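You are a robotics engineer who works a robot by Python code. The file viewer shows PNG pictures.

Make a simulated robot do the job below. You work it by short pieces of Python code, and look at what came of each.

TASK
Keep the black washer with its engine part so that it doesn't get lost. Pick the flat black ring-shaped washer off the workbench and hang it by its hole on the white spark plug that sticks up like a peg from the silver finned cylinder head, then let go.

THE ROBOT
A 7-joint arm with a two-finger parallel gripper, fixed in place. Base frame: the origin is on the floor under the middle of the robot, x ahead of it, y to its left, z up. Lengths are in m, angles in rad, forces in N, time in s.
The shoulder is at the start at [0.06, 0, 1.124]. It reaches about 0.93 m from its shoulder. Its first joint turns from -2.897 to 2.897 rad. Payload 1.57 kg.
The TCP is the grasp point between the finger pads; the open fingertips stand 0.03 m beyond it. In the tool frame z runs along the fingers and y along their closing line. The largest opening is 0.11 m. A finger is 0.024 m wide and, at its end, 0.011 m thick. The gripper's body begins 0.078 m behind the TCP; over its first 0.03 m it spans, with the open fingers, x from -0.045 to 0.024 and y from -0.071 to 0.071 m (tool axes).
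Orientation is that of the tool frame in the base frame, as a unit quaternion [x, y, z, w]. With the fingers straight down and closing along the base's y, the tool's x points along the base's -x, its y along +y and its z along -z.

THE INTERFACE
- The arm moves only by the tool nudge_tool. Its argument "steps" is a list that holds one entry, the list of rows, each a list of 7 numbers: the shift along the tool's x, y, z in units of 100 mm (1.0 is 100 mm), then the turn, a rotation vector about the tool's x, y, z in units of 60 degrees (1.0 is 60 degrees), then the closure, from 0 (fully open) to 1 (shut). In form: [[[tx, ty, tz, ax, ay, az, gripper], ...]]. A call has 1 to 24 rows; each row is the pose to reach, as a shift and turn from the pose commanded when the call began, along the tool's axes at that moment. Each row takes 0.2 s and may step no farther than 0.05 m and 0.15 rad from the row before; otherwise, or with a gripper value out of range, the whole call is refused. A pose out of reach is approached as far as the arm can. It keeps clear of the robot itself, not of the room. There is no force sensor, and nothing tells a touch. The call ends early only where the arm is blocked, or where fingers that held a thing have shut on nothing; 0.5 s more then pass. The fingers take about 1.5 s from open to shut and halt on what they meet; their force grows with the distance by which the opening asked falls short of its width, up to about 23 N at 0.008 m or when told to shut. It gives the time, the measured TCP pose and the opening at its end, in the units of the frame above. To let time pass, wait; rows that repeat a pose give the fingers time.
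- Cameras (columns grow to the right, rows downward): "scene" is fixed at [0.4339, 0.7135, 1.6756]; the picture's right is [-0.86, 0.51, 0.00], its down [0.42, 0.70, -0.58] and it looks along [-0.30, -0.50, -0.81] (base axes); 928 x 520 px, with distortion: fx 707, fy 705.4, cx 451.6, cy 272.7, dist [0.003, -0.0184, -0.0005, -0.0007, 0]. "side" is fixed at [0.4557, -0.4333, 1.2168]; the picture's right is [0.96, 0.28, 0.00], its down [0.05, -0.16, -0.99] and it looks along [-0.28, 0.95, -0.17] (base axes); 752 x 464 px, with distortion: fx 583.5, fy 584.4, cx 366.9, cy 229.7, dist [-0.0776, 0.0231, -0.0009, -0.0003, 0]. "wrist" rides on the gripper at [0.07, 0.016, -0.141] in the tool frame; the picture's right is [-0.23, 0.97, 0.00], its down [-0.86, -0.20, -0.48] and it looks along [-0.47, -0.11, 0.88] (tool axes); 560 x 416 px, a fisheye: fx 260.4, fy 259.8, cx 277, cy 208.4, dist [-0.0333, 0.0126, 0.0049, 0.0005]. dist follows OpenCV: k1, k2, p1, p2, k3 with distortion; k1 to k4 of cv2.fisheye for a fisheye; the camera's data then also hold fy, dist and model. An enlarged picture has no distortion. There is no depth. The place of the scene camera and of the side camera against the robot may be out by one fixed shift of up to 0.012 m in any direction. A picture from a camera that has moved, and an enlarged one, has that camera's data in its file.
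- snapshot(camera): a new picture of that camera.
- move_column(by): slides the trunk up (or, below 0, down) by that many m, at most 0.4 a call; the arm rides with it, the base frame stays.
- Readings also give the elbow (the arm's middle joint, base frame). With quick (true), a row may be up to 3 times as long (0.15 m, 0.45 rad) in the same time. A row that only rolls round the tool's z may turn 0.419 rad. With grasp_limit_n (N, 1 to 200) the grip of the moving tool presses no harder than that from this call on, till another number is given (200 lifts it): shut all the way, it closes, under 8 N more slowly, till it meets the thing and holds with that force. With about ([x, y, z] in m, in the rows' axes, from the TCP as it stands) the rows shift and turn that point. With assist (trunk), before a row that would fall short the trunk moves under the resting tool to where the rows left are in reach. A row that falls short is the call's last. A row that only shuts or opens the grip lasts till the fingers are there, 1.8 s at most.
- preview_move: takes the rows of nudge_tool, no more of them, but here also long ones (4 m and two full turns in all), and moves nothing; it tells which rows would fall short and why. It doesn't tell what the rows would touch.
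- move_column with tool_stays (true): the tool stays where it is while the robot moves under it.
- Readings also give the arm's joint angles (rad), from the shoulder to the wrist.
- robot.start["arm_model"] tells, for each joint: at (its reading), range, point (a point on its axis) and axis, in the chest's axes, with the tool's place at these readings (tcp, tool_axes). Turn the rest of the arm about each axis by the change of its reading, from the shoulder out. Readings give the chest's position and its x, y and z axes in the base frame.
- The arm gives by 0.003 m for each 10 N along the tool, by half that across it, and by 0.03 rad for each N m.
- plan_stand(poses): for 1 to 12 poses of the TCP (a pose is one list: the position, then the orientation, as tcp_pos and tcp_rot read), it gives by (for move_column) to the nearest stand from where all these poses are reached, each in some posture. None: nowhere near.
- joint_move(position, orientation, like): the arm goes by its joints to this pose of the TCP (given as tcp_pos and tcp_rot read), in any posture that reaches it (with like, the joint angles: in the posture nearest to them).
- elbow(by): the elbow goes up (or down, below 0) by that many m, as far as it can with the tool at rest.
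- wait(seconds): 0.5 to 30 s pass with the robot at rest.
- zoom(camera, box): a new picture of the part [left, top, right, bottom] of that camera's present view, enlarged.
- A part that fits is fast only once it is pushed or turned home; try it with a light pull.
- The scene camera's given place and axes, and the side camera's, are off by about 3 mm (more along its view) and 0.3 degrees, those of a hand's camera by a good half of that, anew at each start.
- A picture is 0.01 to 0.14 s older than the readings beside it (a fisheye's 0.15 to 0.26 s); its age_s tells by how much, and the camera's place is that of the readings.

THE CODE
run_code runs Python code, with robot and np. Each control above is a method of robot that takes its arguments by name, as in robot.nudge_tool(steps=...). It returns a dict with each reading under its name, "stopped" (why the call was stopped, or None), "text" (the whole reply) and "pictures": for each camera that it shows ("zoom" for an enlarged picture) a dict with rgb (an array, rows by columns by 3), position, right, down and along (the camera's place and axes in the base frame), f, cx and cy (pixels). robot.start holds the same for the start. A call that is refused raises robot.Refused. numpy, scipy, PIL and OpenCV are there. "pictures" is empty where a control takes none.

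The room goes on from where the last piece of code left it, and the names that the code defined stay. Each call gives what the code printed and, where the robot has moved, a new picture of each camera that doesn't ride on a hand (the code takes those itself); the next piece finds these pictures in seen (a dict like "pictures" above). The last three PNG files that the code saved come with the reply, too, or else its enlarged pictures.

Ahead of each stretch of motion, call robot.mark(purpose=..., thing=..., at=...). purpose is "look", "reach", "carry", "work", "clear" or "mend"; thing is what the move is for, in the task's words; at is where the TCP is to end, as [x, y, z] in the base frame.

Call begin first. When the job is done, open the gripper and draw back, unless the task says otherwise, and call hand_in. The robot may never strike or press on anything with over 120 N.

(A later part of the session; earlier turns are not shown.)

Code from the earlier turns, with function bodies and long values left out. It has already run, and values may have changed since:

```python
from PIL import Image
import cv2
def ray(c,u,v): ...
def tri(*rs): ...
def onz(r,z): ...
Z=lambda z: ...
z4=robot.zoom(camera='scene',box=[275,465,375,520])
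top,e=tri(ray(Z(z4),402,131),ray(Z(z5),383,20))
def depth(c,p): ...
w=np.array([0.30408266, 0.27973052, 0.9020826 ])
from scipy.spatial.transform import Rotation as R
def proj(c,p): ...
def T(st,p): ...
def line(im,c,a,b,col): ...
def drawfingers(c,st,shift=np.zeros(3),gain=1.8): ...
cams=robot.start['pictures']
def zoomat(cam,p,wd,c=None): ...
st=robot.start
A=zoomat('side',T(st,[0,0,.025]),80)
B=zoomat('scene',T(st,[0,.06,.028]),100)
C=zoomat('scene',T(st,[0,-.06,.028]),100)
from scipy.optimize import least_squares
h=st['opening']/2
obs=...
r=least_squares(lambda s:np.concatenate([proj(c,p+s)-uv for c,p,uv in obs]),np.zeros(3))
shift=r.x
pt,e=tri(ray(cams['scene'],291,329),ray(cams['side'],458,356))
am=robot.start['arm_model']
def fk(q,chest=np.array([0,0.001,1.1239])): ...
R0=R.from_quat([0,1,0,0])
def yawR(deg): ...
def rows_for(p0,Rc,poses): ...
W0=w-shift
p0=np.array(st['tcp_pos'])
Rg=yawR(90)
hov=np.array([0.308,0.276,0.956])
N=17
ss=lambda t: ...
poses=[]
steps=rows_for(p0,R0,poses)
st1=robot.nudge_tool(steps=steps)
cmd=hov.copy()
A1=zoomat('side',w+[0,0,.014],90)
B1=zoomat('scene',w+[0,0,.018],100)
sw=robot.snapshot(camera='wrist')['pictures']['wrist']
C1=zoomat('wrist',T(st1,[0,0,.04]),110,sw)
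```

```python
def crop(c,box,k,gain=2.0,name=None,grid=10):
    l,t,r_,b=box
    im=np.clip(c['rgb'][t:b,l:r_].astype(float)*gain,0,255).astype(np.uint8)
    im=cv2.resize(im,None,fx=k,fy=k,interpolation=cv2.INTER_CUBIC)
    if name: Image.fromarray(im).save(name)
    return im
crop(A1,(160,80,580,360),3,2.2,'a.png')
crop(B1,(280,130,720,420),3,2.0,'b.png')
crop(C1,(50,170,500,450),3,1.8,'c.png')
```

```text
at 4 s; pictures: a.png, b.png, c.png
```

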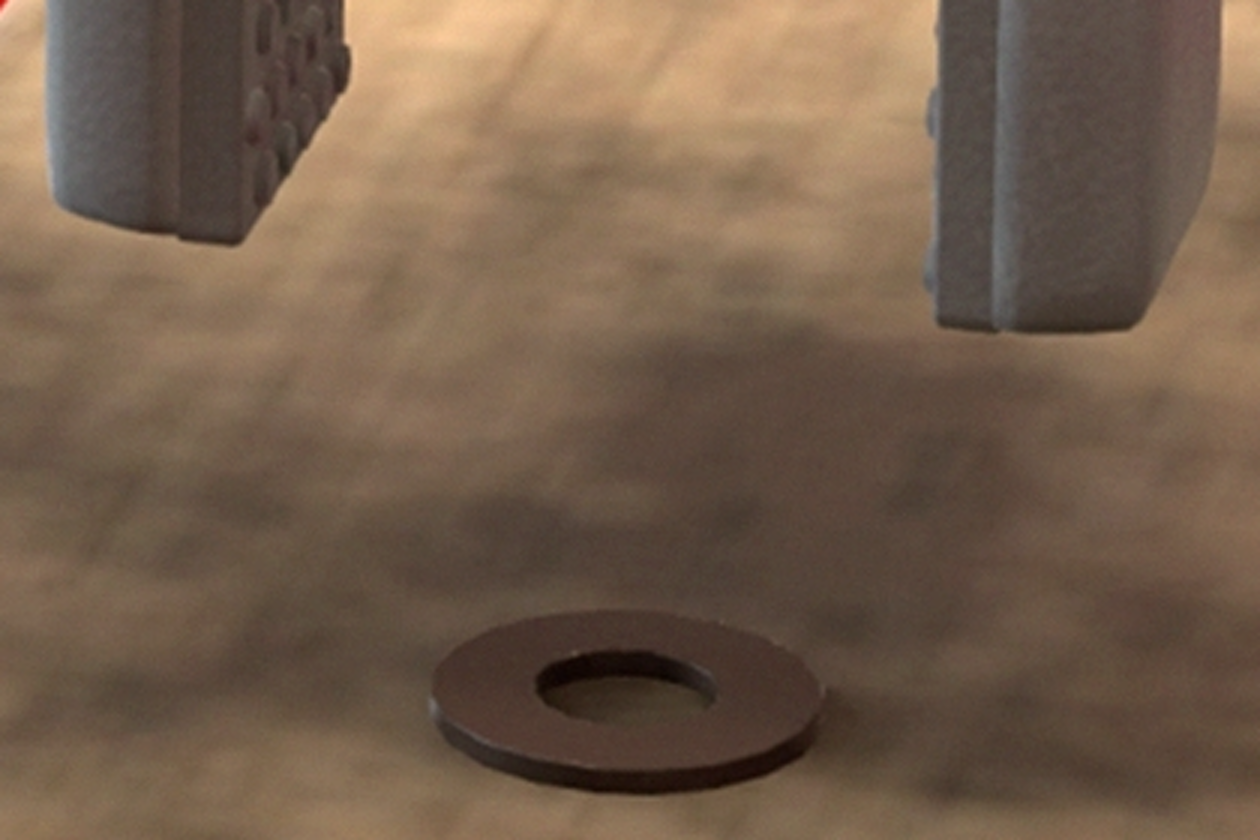

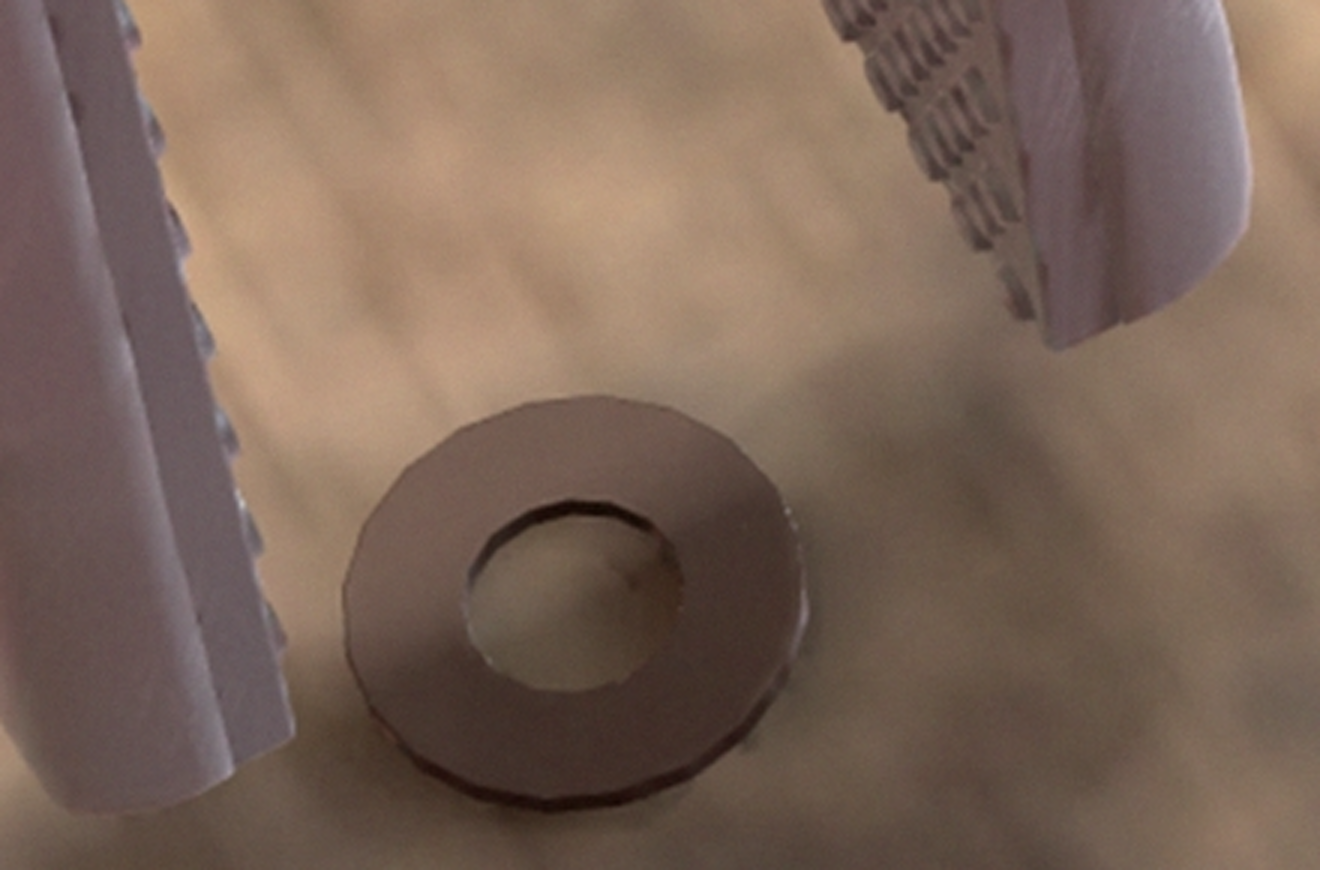

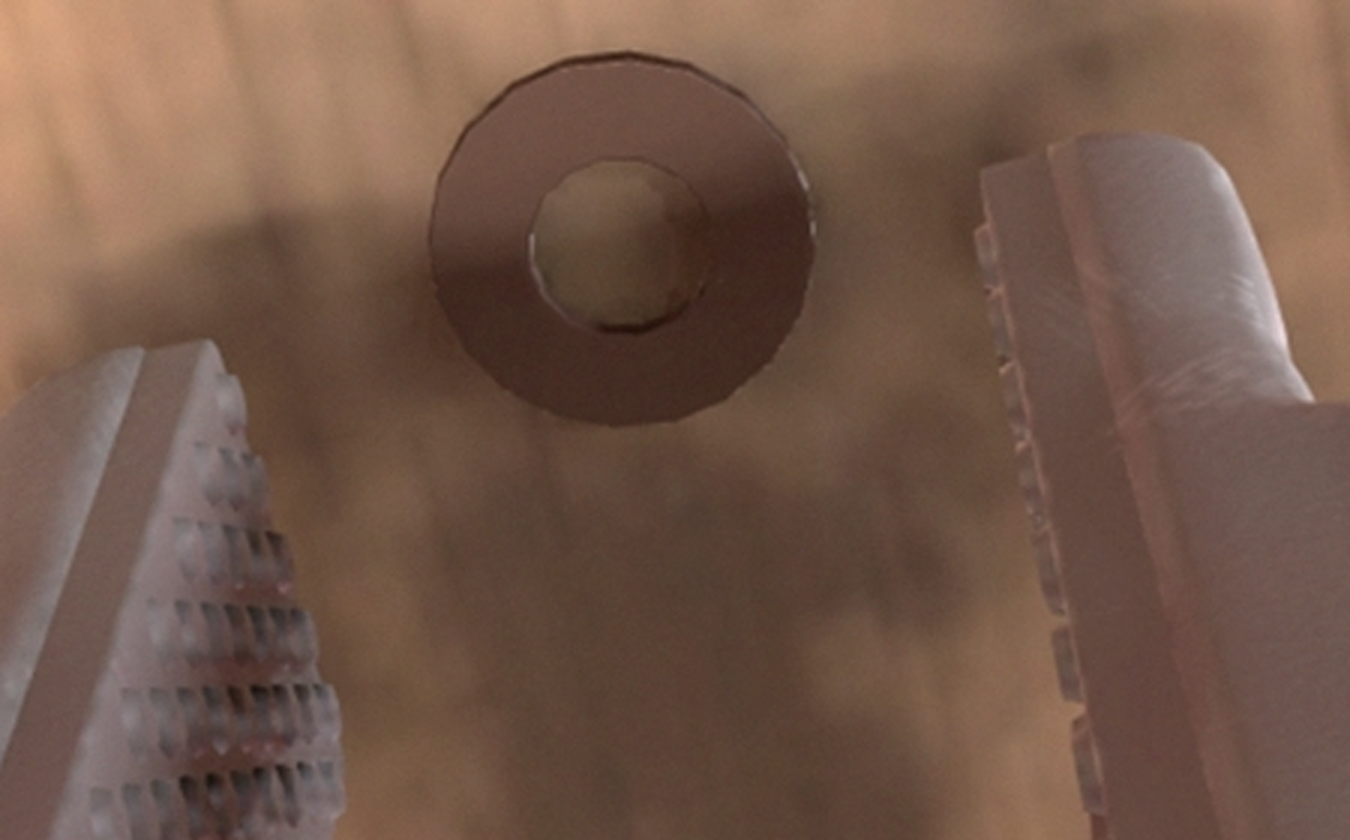

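```python
def un(box,k,uv): return np.array([box[0]+(uv[0]+.5)/k-.5,box[1]+(uv[1]+.5)/k-.5])
ba,bb,bc=(160,80),(280,130),(50,170)
h=st1['opening']/2+.0007
for hw in (.011,.0115,.012):
    Rt=R.from_quat(st1['tcp_rot'])
    # tool y = -base x ; tool x = -base y
    oa=[un(ba,3,(240,246))-proj(A1,T(st1,[hw,h,.03])+shift),un(ba,3,(938,327))-proj(A1,T(st1,[hw,-h,.03])+shift)]
    ob=[un(bb,3,(296,736))-proj(B1,T(st1,[-hw,-h,.03])+shift),un(bb,3,(1049,353))-proj(B1,T(st1,[-hw,h,.03])+shift)]
    oc=[un(bc,3,(214,338))-proj(C1,T(st1,[hw,-h,.03])),un(bc,3,(979,168))-proj(C1,T(st1,[hw,h,.03]))]
    ra=ray(A1,*(un(ba,3,(627,689))-np.mean(oa,0)));rb=ray(B1,*(un(bb,3,(574,596))-np.mean(ob,0)));rc=ray(C1,*(un(bc,3,(622,246))-np.mean(oc,0)))
    ra=(ra[0]-shift,ra[1]);rb=(rb[0]-shift,rb[1])
    print(hw,np.round(oa,1).tolist(),np.round(ob,1).tolist(),np.round(oc,1).tolist())
    print(tri(ra,rb),tri(ra,rc)[0],tri(rb,rc)[0],tri(ra,rb,rc))
print(Rt.as_matrix(), T(st1,[0,0,.03]))
print('thick',24/3/A1['f']*depth(A1,w)/np.cos(np.radians(10)))
```

```text
0.011 [[-3.8, -7.2], [-0.0, -6.6]] [[-0.3, 20.8], [-1.6, 18.6]] [[-14.2, 11.5], [-12.2, 11.2]]
(array([0.30770574, 0.27274934, 0.90093447]), [np.float64(6.193578286507895e-05), np.float64(6.193578286511412e-05)]) [0.30762733 0.27380167 0.90048322] [0.30769694 0.27331493 0.90190903] (array([0.30768036, 0.27318126, 0.901076  ]), [np.float64(0.00031490886966031016), np.float64(0.0003195790896264282), np.float64(0.0004254663359757627)])
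0.0115 [[-3.0, -8.3], [0.6, -7.8]] [[-1.9, 17.9], [-3.4, 15.7]] [[-13.2, 14.7], [-11.6, 14.5]]
(array([0.30758742, 0.27305255, 0.90057993]), [np.float64(3.5403184606484493e-06), np.float64(3.5403184606358586e-06)]) [0.30763217 0.27321422 0.90053025] [0.30765084 0.27316133 0.90078999] (array([0.30762386, 0.27312703, 0.90061858]), [np.float64(7.846552553183536e-05), np.float64(5.509508327987956e-05), np.float64(0.00010582783582683461)])
0.012 [[-2.3, -9.5], [1.2, -9.0]] [[-3.6, 15.0], [-5.1, 12.9]] [[-12.3, 17.9], [-10.9, 17.9]]
(array([0.30746892, 0.2733559 , 0.90022484]), [np.float64(5.4950534540146685e-05), np.float64(5.495053454032665e-05)]) [0.30763699 0.27262703 0.90057723] [0.30760441 0.27300429 0.89966336] (array([0.30756736, 0.27307119, 0.90016176]), [np.float64(0.00021037075607418937), np.float64(0.00023943656611292687), np.float64(0.0003208227228931977)])
[[-0.00282583 -0.999987   -0.00424525]
 [-0.999995    0.00283184 -0.00140842]
 [ 0.00142042  0.00424125 -0.99999   ]] [0.30697264 0.27605775 0.9265003 ]
thick 0.001307089867256036
at 4 s; pictures: none, as the robot has not moved
```

```python
def go(target,n,g0,g1,**kw):
    global cmd
    target=np.array(target,float)
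    poses=[(cmd+(target-cmd)*ss(t),Rg,g0+(g1-g0)*ss(t)) for t in np.linspace(0,1,n+1)[1:]]
    r=robot.nudge_tool(steps=rows_for(cmd,Rg,poses),**kw)
    cmd=target; print(r['text']); return r
robot.mark(purpose='reach',thing='black washer',at=[0.3077,0.2731,0.9292])
st2=go(cmd+[0.0006,-0.0029,-0.0273],6,0.68,0.73)
A2=zoomat('side',w+[0,0,.004],70)
B2=zoomat('scene',w+[0,0,.004],90)
sw=robot.snapshot(camera='wrist')['pictures']['wrist']
C2=zoomat('wrist',T(st2,[0,0,.03]),90,sw)
for n,c in zip('abc',(A2,B2,C2)): crop(c,(0,0,1000,1000),1.5,2.0,n+'.png')
```

```text
clock: 5.5
tcp_pos: [0.3075, 0.275, 0.9303]
tcp_rot: [-0.706, 0.709, 0.0, 0.0]
opening: 0.0295
joint angles: [-0.834, -0.803, 1.613, 1.258, -0.002, 1.073, -0.733]
elbow: [0.0773, 0.0191, 1.3156]
joints allow a turn about the tool's z of: [3.665, -2.269]
trunk travel left (down, up): [-0.531, 0.059]
chest position: [0.0001, -0.0004, 1.1278]
chest axes: [[1.0, 0.0, 0.0], [0.0, 1.0, -0.0001], [0.0, 0.0001, 1.0]]
at 6 s; pictures: scene, side, a.png, b.png, c.png
```

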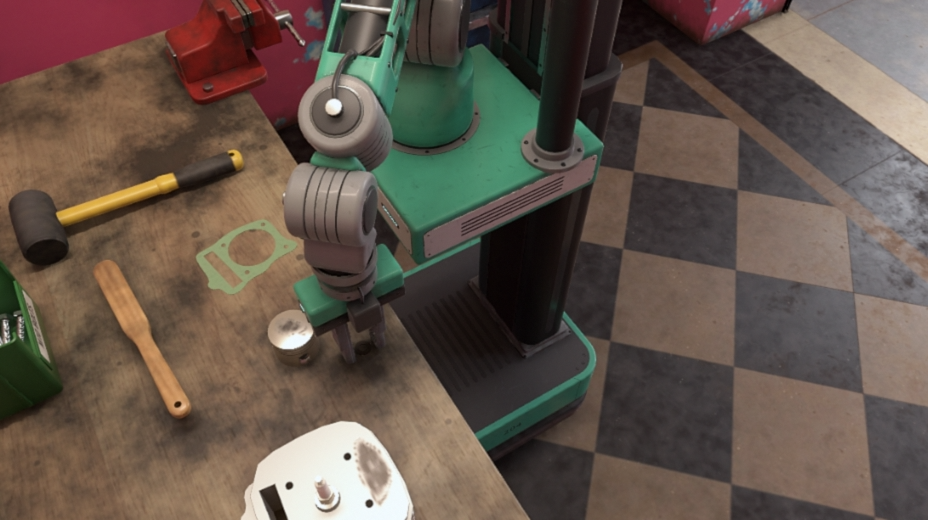

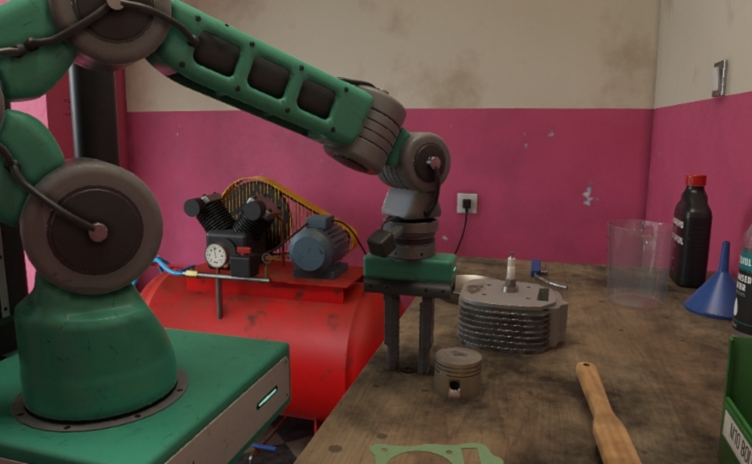

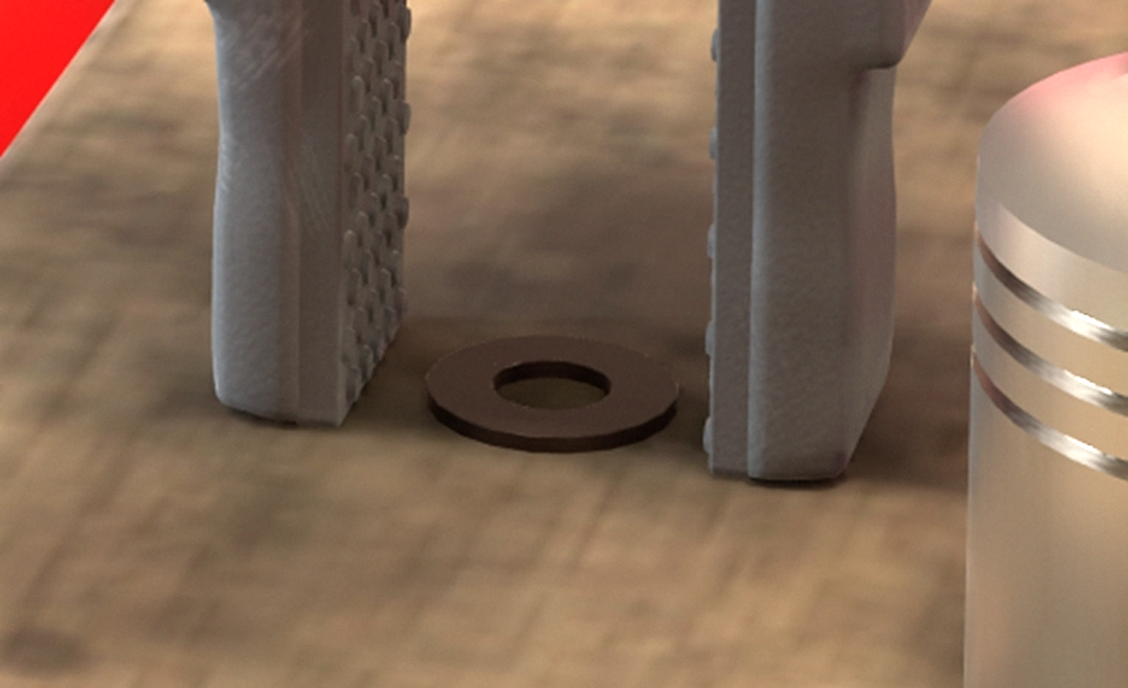

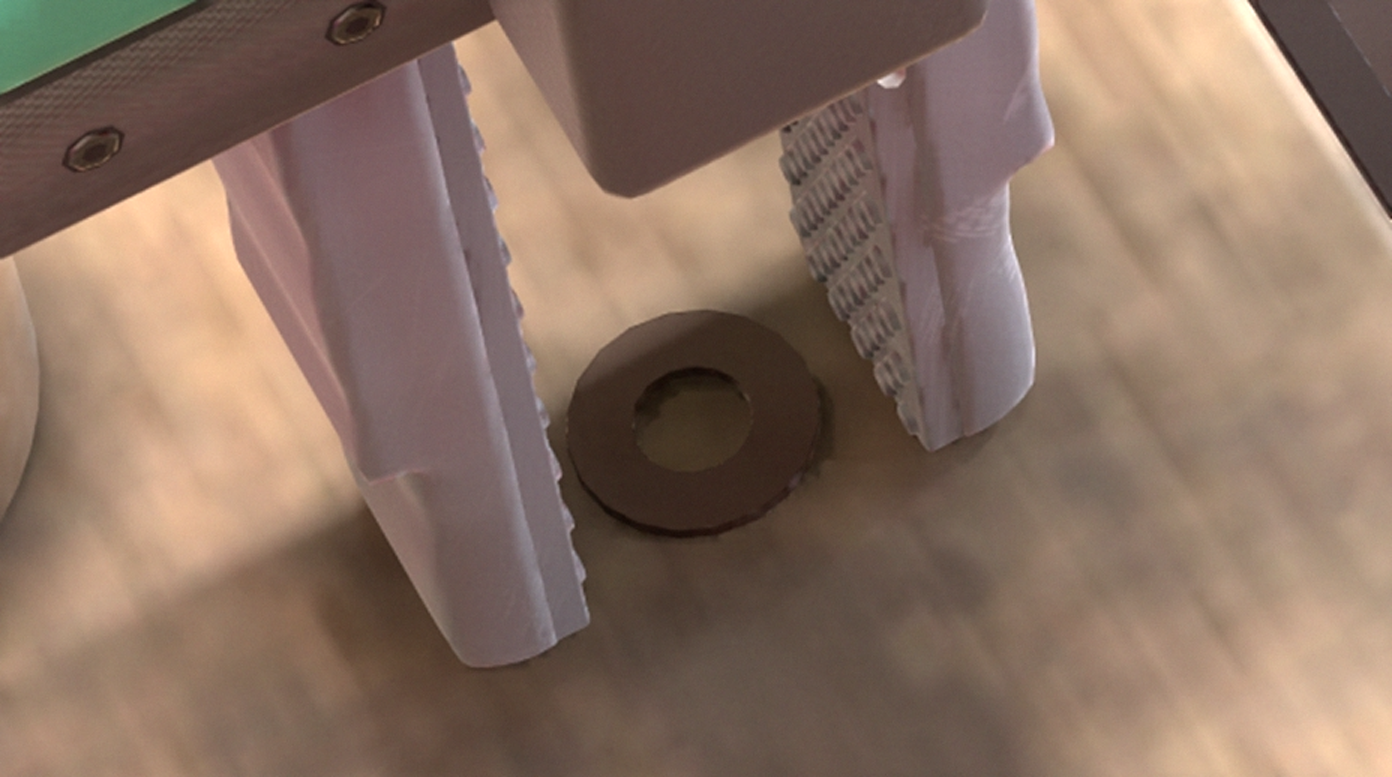

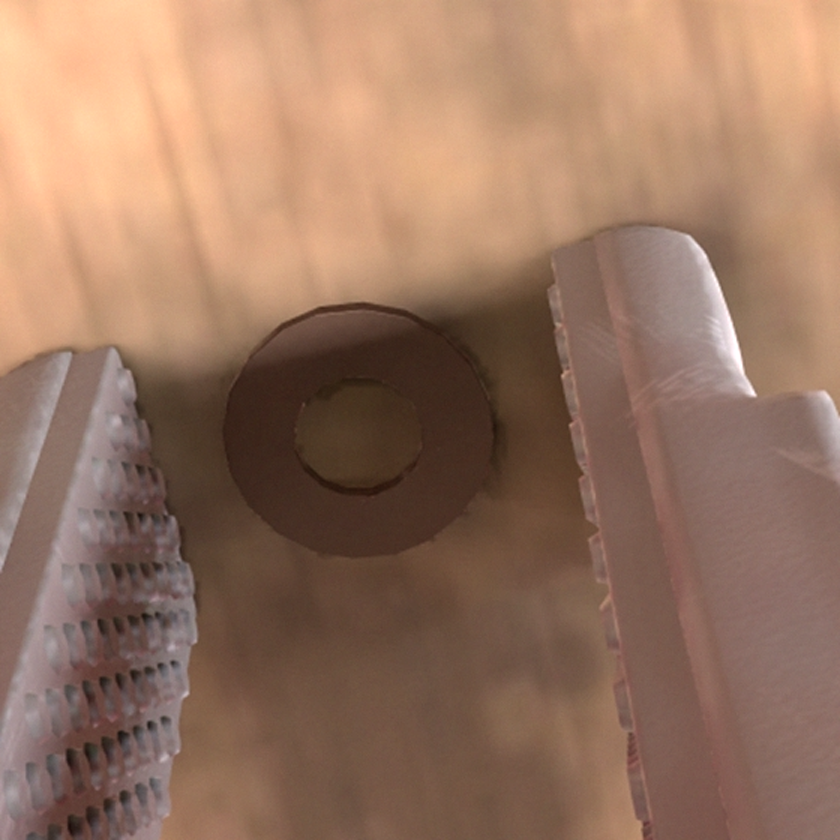

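```python
hw=.0115;h=st2['opening']/2+.0007;o=(0,0);k=1.5
oa=[un(o,k,(342,428))-proj(A2,T(st2,[hw,h,.03])+shift),un(o,k,(712,473))-proj(A2,T(st2,[hw,-h,.03])+shift)]
ob=[un(o,k,(591,624))-proj(B2,T(st2,[-hw,-h,.03])+shift),un(o,k,(929,452))-proj(B2,T(st2,[-hw,h,.03])+shift)]
oc=[un(o,k,(116,346))-proj(C2,T(st2,[hw,-h,.03])),un(o,k,(552,250))-proj(C2,T(st2,[hw,h,.03]))]
ra=ray(A2,*(un(o,k,(552,386))-np.mean(oa,0)));rb=ray(B2,*(un(o,k,(693,419))-np.mean(ob,0)));rc=ray(C2,*(un(o,k,(359,436))-np.mean(oc,0)))
ra=(ra[0]-shift,ra[1]);rb=(rb[0]-shift,rb[1])
print(np.round(oa,1).tolist(),np.round(ob,1).tolist(),np.round(oc,1).tolist())
p,e=tri(ra,rb,rc);print(p,e,R.from_quat(st2['tcp_rot']).inv().apply(p-np.array(st2['tcp_pos'])))
```

```text
[[-2.2, -0.4], [0.8, -0.0]] [[-7.3, 15.9], [-7.5, 13.6]] [[-51.4, 8.1], [-24.5, 2.7]]
[0.30756944 0.27436058 0.90151984] [np.float64(0.00030192096765510753), np.float64(6.810868094112955e-05), np.float64(0.000362018587238609)] [ 6.39122659e-04 -7.21486441e-05  2.87801566e-02]
at 6 s; pictures: none, as the robot has not moved
```

```python
st3=robot.nudge_tool(steps=[[[0,0,0,0,0,0,1.0]]],grasp_limit_n=12)
print(st3['text'])
A3=zoomat('side',w+[0,0,.004],70)
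B3=zoomat('scene',w+[0,0,.004],90)
for n,c in zip('ab',(A3,B3)): crop(c,(0,0,1000,1000),1.2,2.0,n+'.png')
```

```text
clock: 6.6
tcp_pos: [0.3078, 0.2733, 0.9297]
tcp_rot: [-0.706, 0.709, 0.0, 0.0]
opening: 0.0187
joint angles: [-0.836, -0.806, 1.613, 1.262, 0.0, 1.072, -0.733]
elbow: [0.08, 0.0194, 1.3148]
joints allow a turn about the tool's z of: [3.665, -2.269]
trunk travel left (down, up): [-0.535, 0.055]
chest position: [0.0, -0.0005, 1.1278]
chest axes: [[1.0, 0.0, 0.0001], [0.0, 1.0, 0.0], [-0.0001, 0.0, 1.0]]
at 7 s; pictures: scene, side, a.png, b.png
```

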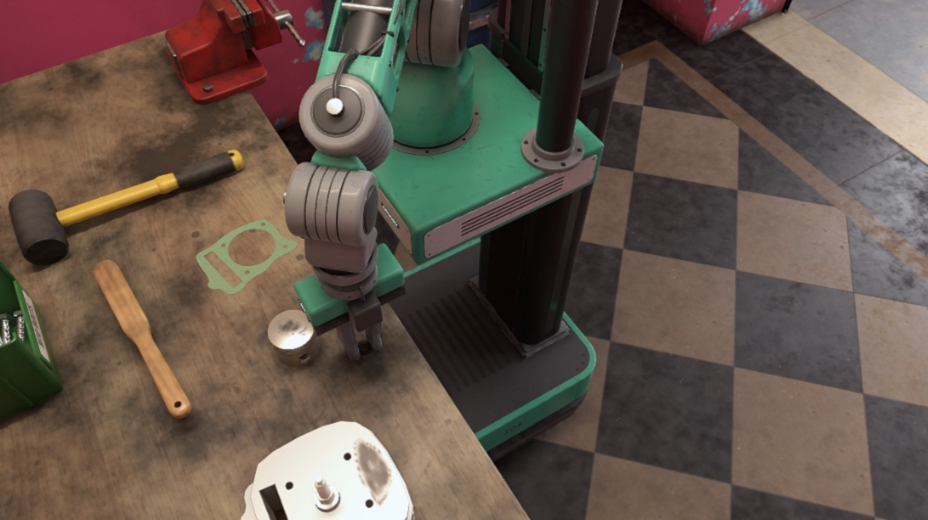

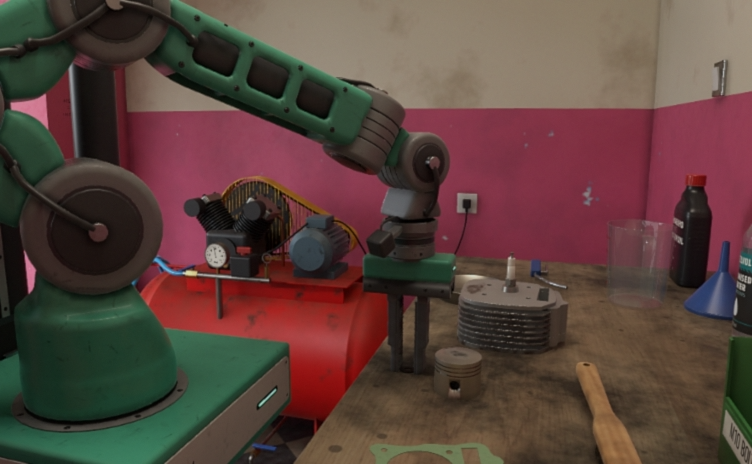

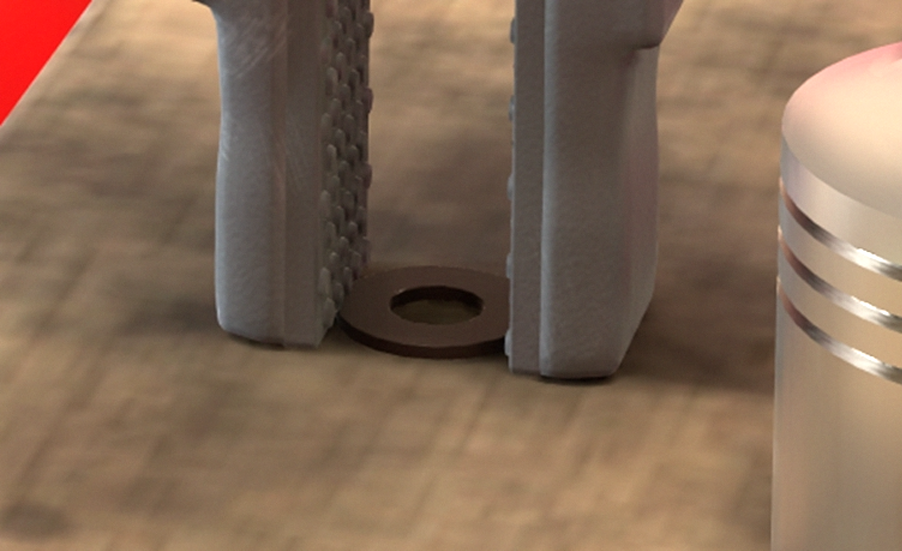

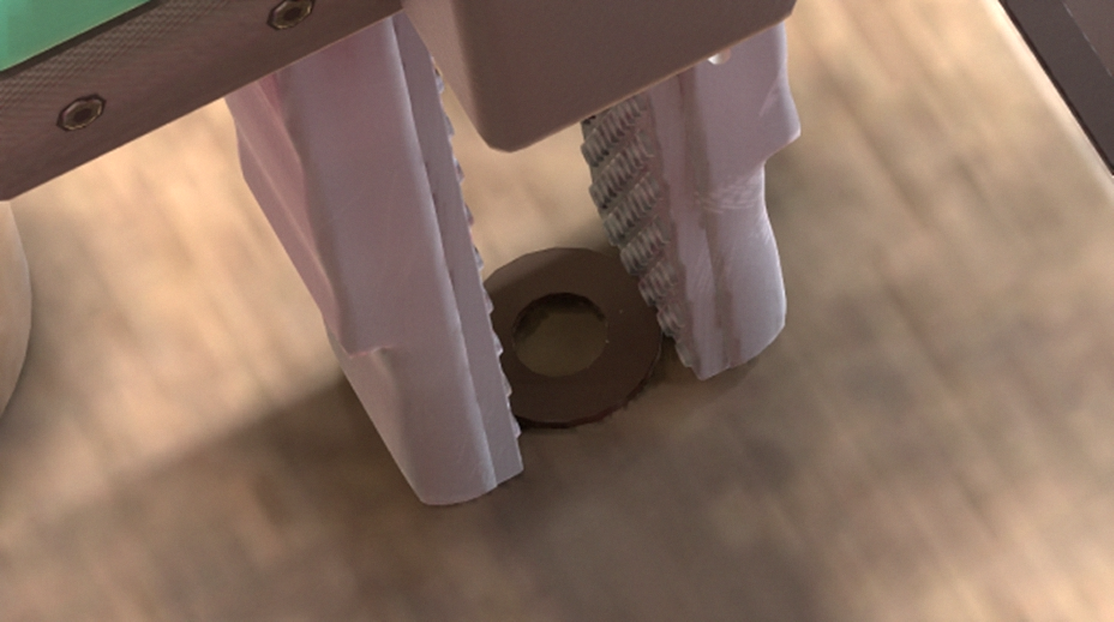

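```python
P0=cmd.copy();P3=cmd+(top-w)+[0,0,.0125]
P1=P0+[0,0,.13];P2=P3+[-.02,-.03,.045]
bez=lambda s:(1-s)**3*P0+3*s*(1-s)**2*P1+3*s*s*(1-s)*P2+s**3*P3
poses=[(bez(ss(t)),Rg,1.0) for t in np.linspace(0,1,19)[1:]]
print(np.round([p for p,_,_ in poses],4))
steps=rows_for(cmd,Rg,poses)
pv=robot.preview_move(steps=steps)['text'];print(pv)
assert 'every row' in pv
robot.mark(purpose='carry',thing='black washer',at=[float(P3[0]),float(P3[1]),1.053])
st4=robot.nudge_tool(steps=steps);cmd=P3.copy();print(st4['text'])
A4=zoomat('side',top+[0,0,.003],70)
B4=zoomat('scene',top+[0,0,.003],90)
sw=robot.snapshot(camera='wrist')['pictures']['wrist']
C4=zoomat('wrist',T(st4,[0,0,.035]),80,sw)
for n,c,g in zip('abc',(A4,B4,C4),(1.6,1,1.2)): crop(c,(0,0,1000,1000),1.5,g,n+'.png')
```

```text
[[0.3086 0.2731 0.9322]
 [0.3089 0.2736 0.9418]
 [0.3102 0.2754 0.9564]
 [0.313  0.2796 0.9744]
 [0.3181 0.287  0.9943]
 [0.3256 0.2981 1.0146]
 [0.3356 0.3128 1.034 ]
 [0.3477 0.3306 1.0513]
 [0.3611 0.3502 1.0655]
 [0.3749 0.3705 1.0761]
 [0.3881 0.3901 1.0828]
 [0.4    0.4076 1.0859]
 [0.4099 0.4222 1.0858]
 [0.4175 0.4335 1.0832]
 [0.4229 0.4414 1.0794]
 [0.4262 0.4464 1.0753]
 [0.428  0.449  1.0722]
 [0.4286 0.4499 1.071 ]]
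every row is in reach
clock: 10.7
tcp_pos: [0.4266, 0.4484, 1.0699]
tcp_rot: [-0.706, 0.709, 0.0, 0.0]
opening: 0.0187
joint angles: [-0.887, 0.319, 0.874, 0.438, 0.009, 1.508, -0.689]
elbow: [0.1898, 0.1621, 1.298]
joints allow a turn about the tool's z of: [4.887, -3.665]
trunk travel left (down, up): [-0.535, 0.055]
chest position: [0.0001, -0.0003, 1.1278]
chest axes: [[1.0, 0.0, 0.0], [0.0, 1.0, -0.0002], [0.0, 0.0002, 1.0]]
at 11 s; pictures: scene, side, a.png, b.png, c.png
```

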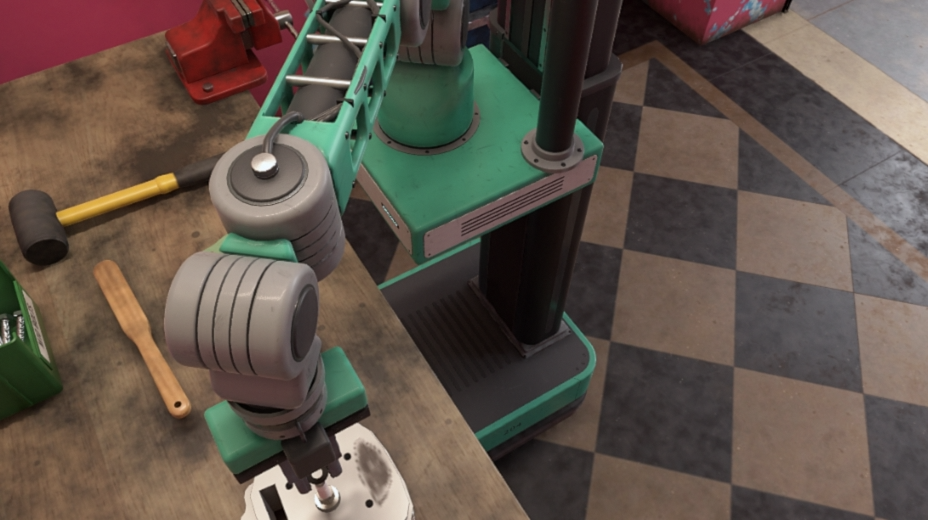

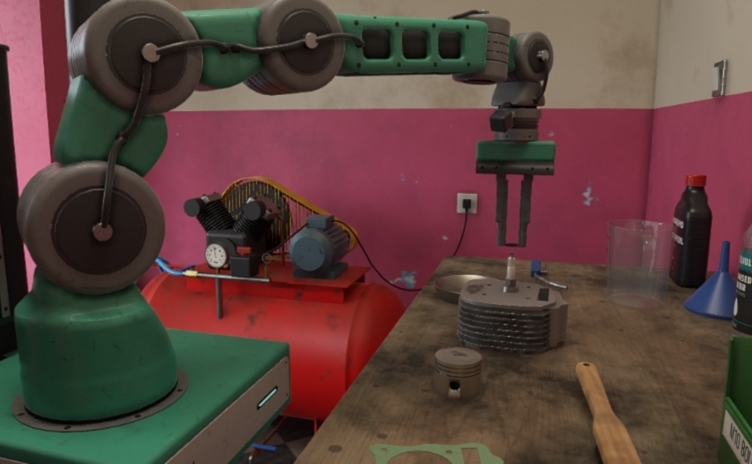

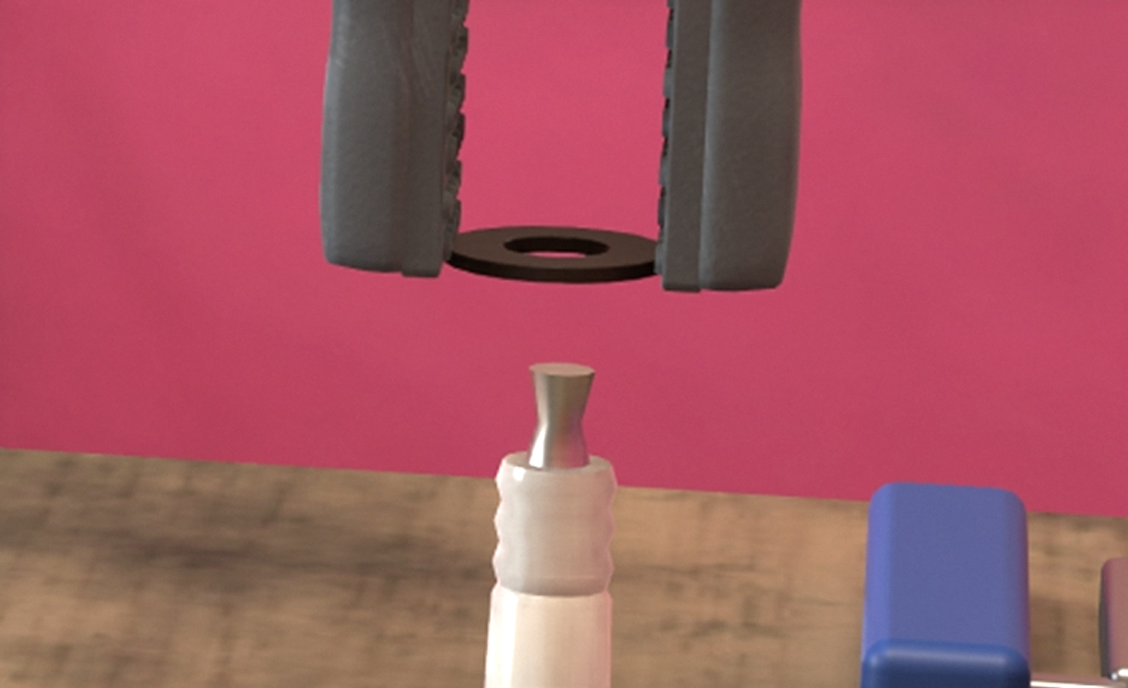

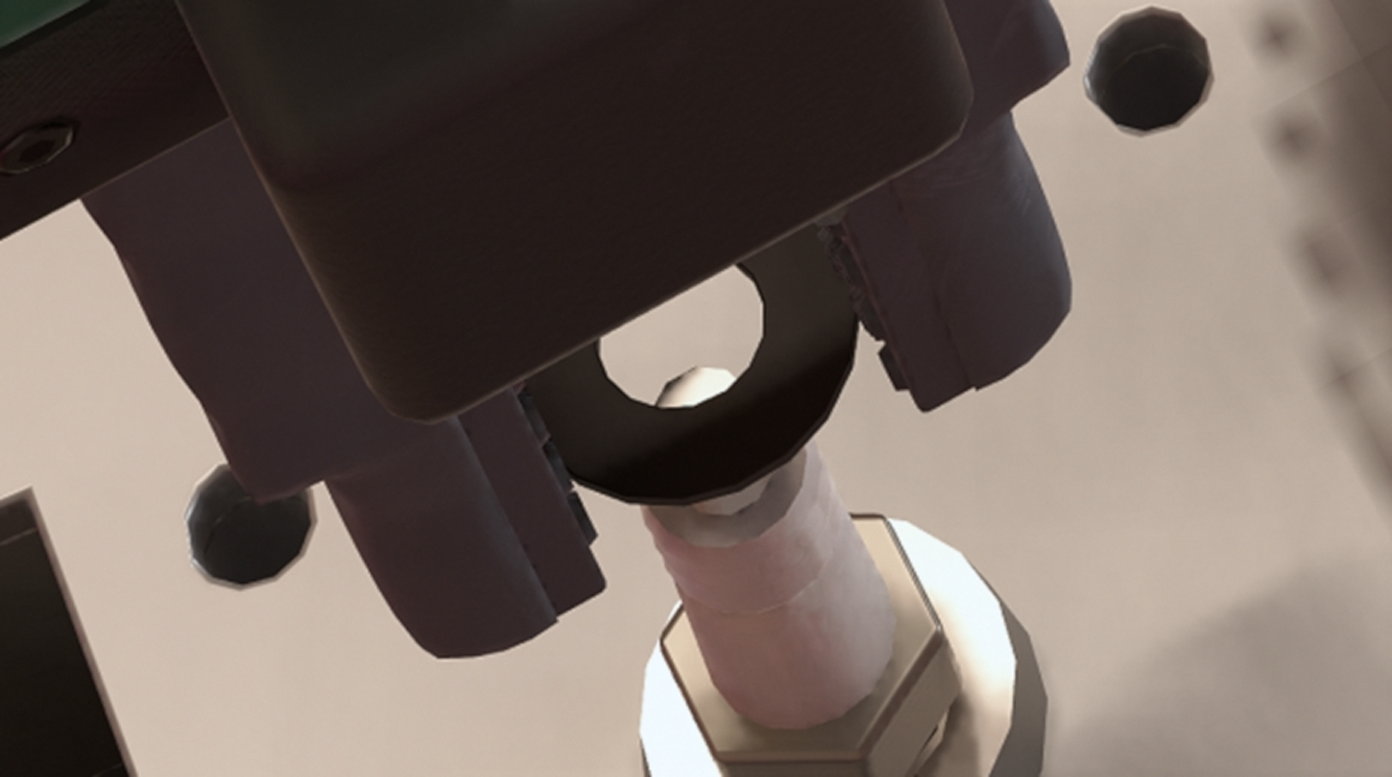

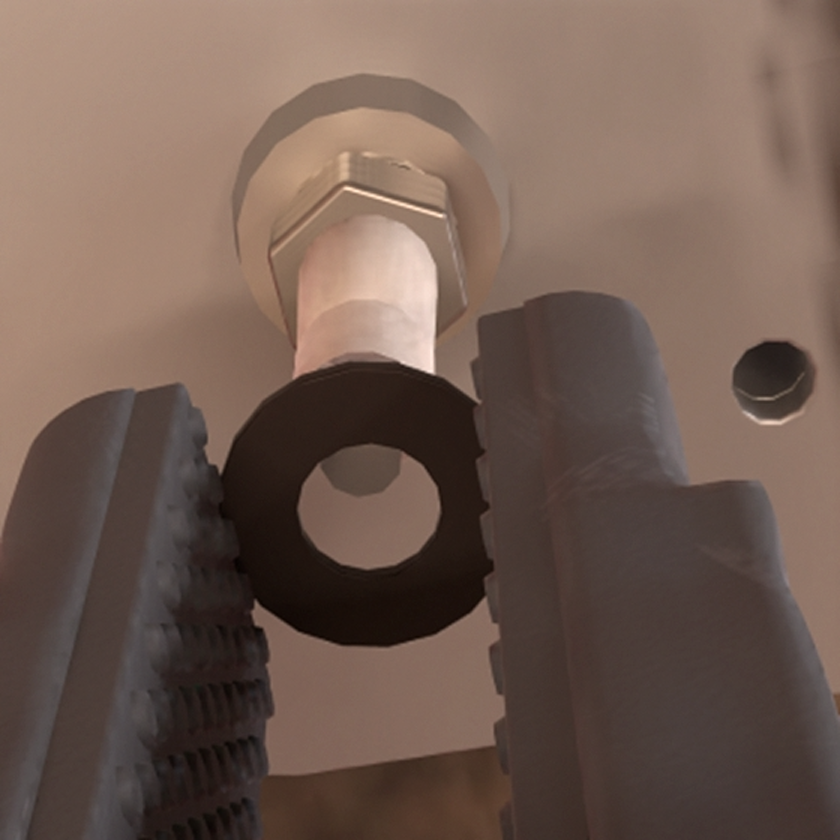

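```python
A4=zoomat('side',top+[0,0,.003],70)
B4=zoomat('scene',top+[0,0,.003],90)
r_=robot.snapshot(camera='wrist');sw=r_['pictures']['wrist'];print(r_.keys(),sw['position'],C4['position'])
C4=zoomat('wrist',T(st4,[0,0,.035]),80,sw)
crop(A4,(270,120,470,340),4,1.8,'a.png')
crop(B4,(320,120,620,380),4,1.3,'b.png')
crop(C4,(130,220,370,450),4,1.8,'c.png')
for c,b in ((A4,(270,120)),(B4,(320,120))): print((proj(c,top)-b+.5)*4-.5)
```

```text
dict_keys(['stopped', 'text', 'taken', 'pictures']) [0.4115 0.3802 1.2118] [0.4115 0.3802 1.2118]
[433.78104091 508.78686383]
[611.82399378 614.66724015]
at 11 s; pictures: a.png, b.png, c.png
```

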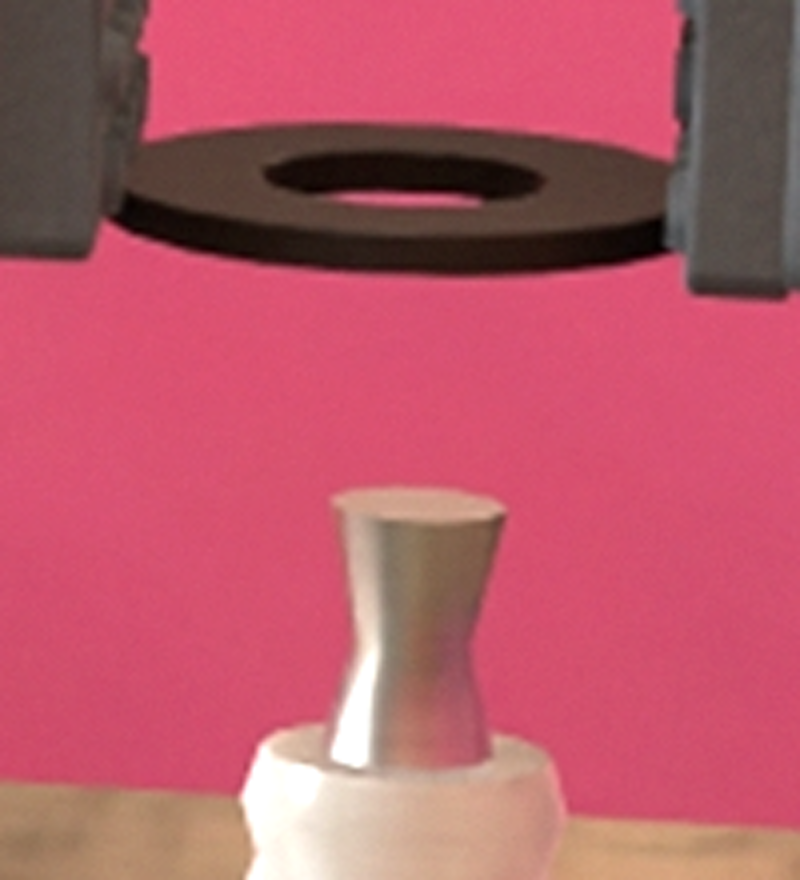

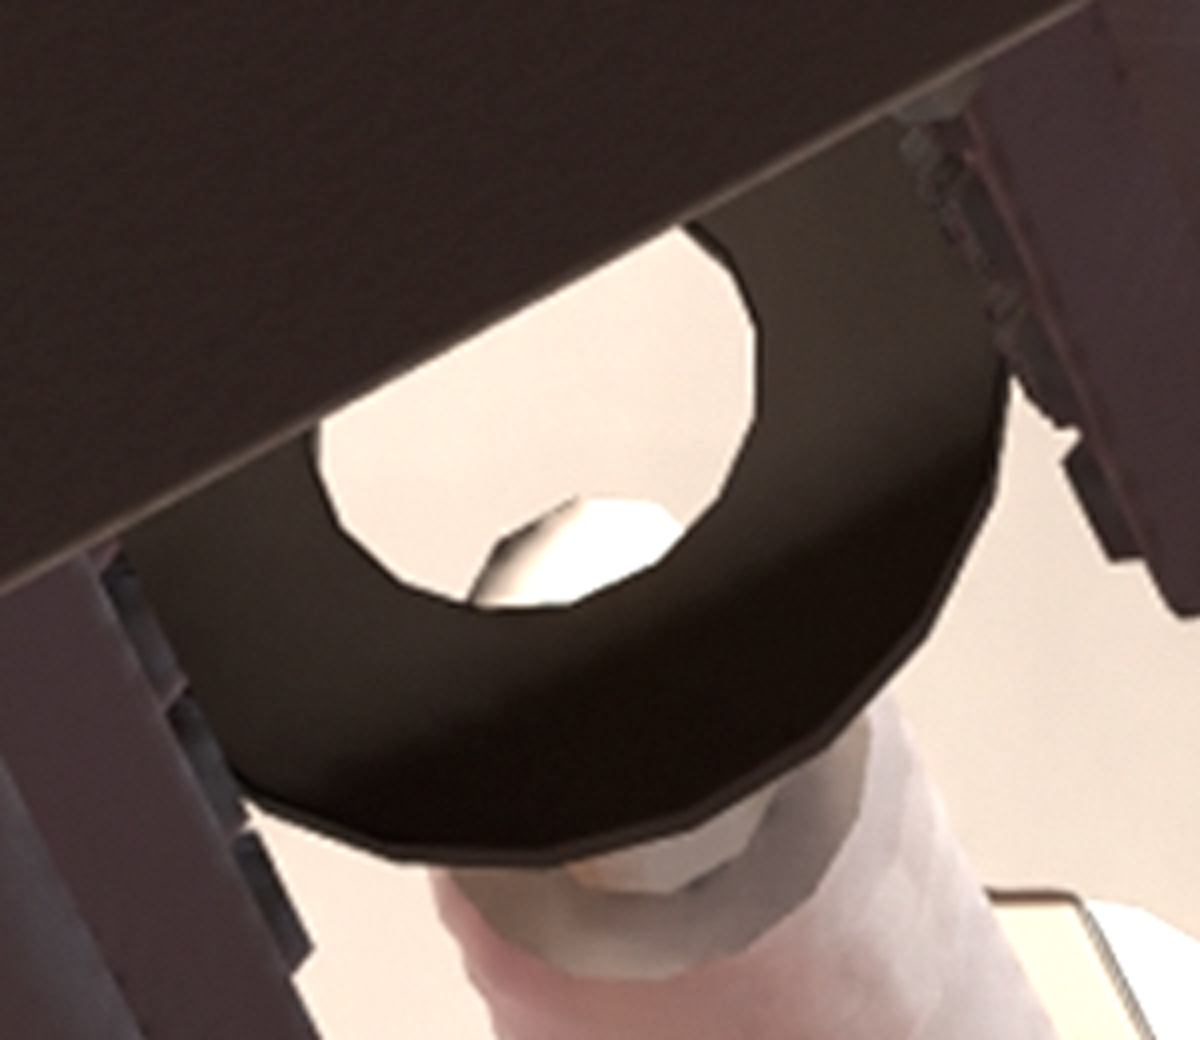

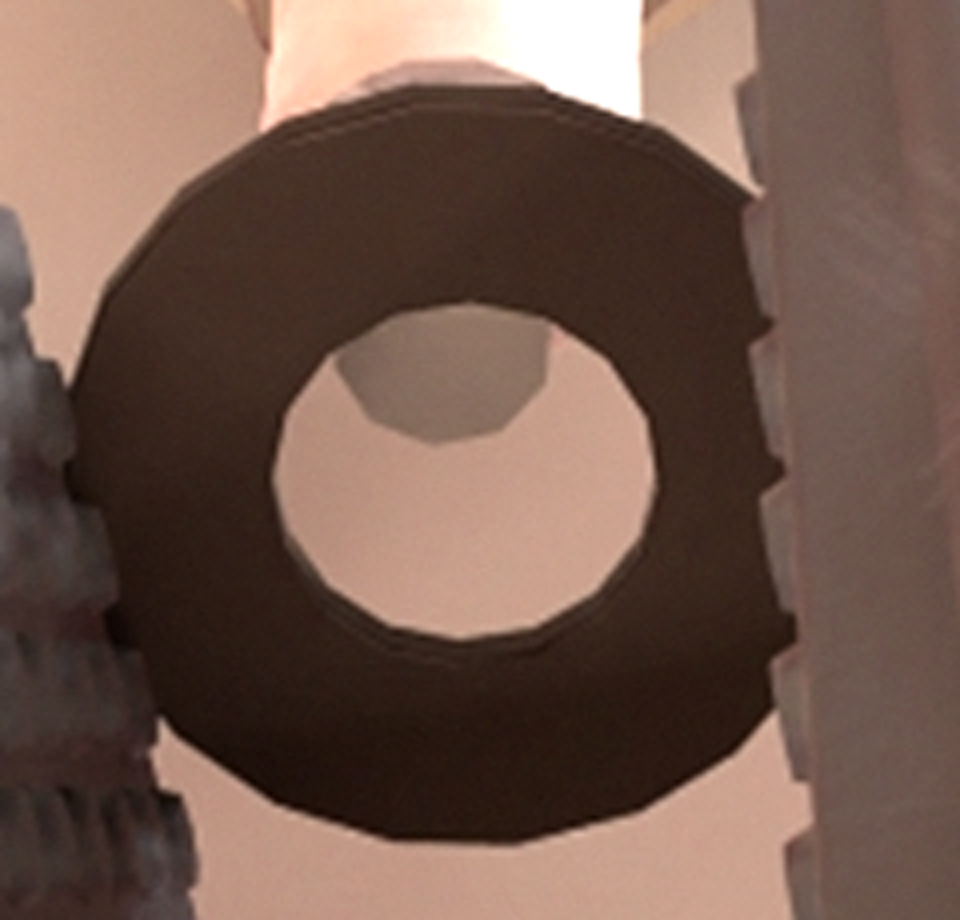

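```python
def circ(c,b,k,pts,z):
    P=np.array([onz(ray(c,*un(b,k,p)),z) for p in pts])[:,:2]
    r=least_squares(lambda x:np.linalg.norm(P-x[:2],axis=1)-x[2],[*P.mean(0),.004],x_scale=1e-3)
    return np.array([*r.x[:2],z]),r.x[2]
cb,rb_=circ(B4,(320,120),4,[(313,445),(338,526),(398,585),(484,611),(574,604),(658,567),(722,500),(757,420),(757,332),(735,255)],1.043);print(cb,rb_)
cc,rc_=circ(C4,(130,220),4,[(470,301),(396,315),(330,352),(286,412),(270,480),(658,485),(645,414),(607,355),(545,318),(462,662),(385,645),(540,650)],1.0412);print(cc,rc_)
tc,rt_=circ(C4,(130,220),4,[(336,360),(370,418),(436,444),(502,431),(545,385),(551,326)],1.030);print(tc,rt_)
wa=ray(A4,*un((270,120),4,(405,179)));wb=ray(B4,*proj(B4,cb))
ta=ray(A4,*un((270,120),4,(419,505)));tb=ray(Z(z4),402,131)
pw,e1=tri(wa,wb);pt_,e2=tri(ta,tb);print(pw,e1,pt_,e2,'plug - washer',(pt_-pw)*1000)
dz=(pt_-pw)[2]
print('wrist',(onz(ray(C4,*proj(C4,tc)),1.0412+dz)-cc)*1000)
```

```text
[0.42350999 0.45544018 1.043     ] 0.005025741569583662
[0.43054883 0.45123461 1.0412    ] 0.0051005225596144005
[0.43139064 0.45168969 1.03      ] 0.0030155368167157246
[0.42303297 0.45579863 1.04395301] [np.float64(0.00046188726292286053), np.float64(0.0004618872629227676)] [0.42404343 0.45652968 1.03198442] [np.float64(0.0005204607552902218), np.float64(0.0005204607552900752)] plug - washer [  1.01045499   0.73105133 -11.96859348]
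wrist [  0.93486356   0.75912579 -11.96859348]
at 11 s; pictures: none, as the robot has not moved
```

```python
robot.mark(purpose='carry',thing='black washer',at=[0.429,0.4503,1.0518])
st5=go(cmd+[0.001,0.00074,-0.009],5,1,1)
import time; time.sleep(1.0)
A5=zoomat('side',top+[0,0,.003],70)
B5=zoomat('scene',top+[0,0,.003],90)
sw=robot.snapshot(camera='wrist')['pictures']['wrist']
C5=zoomat('wrist',T(st5,[0,0,.035]),80,sw)
crop(A5,(270,120,470,340),4,1.8,'a.png')
crop(B5,(320,120,620,380),4,1.1,'b.png')
crop(C5,(130,220,370,450),4,1.8,'c.png')
```

```text
clock: 11.9
tcp_pos: [0.4276, 0.4499, 1.0615]
tcp_rot: [-0.706, 0.709, 0.0, 0.001]
opening: 0.0187
joint angles: [-0.887, 0.321, 0.883, 0.445, 0.009, 1.491, -0.689]
elbow: [0.1902, 0.1615, 1.2994]
joints allow a turn about the tool's z of: [4.887, -3.665]
trunk travel left (down, up): [-0.535, 0.055]
chest position: [0.0001, -0.0003, 1.1278]
chest axes: [[1.0, 0.0, 0.0], [0.0, 1.0, -0.0002], [0.0, 0.0002, 1.0]]
at 12 s; pictures: scene, side, a.png, b.png, c.png
```

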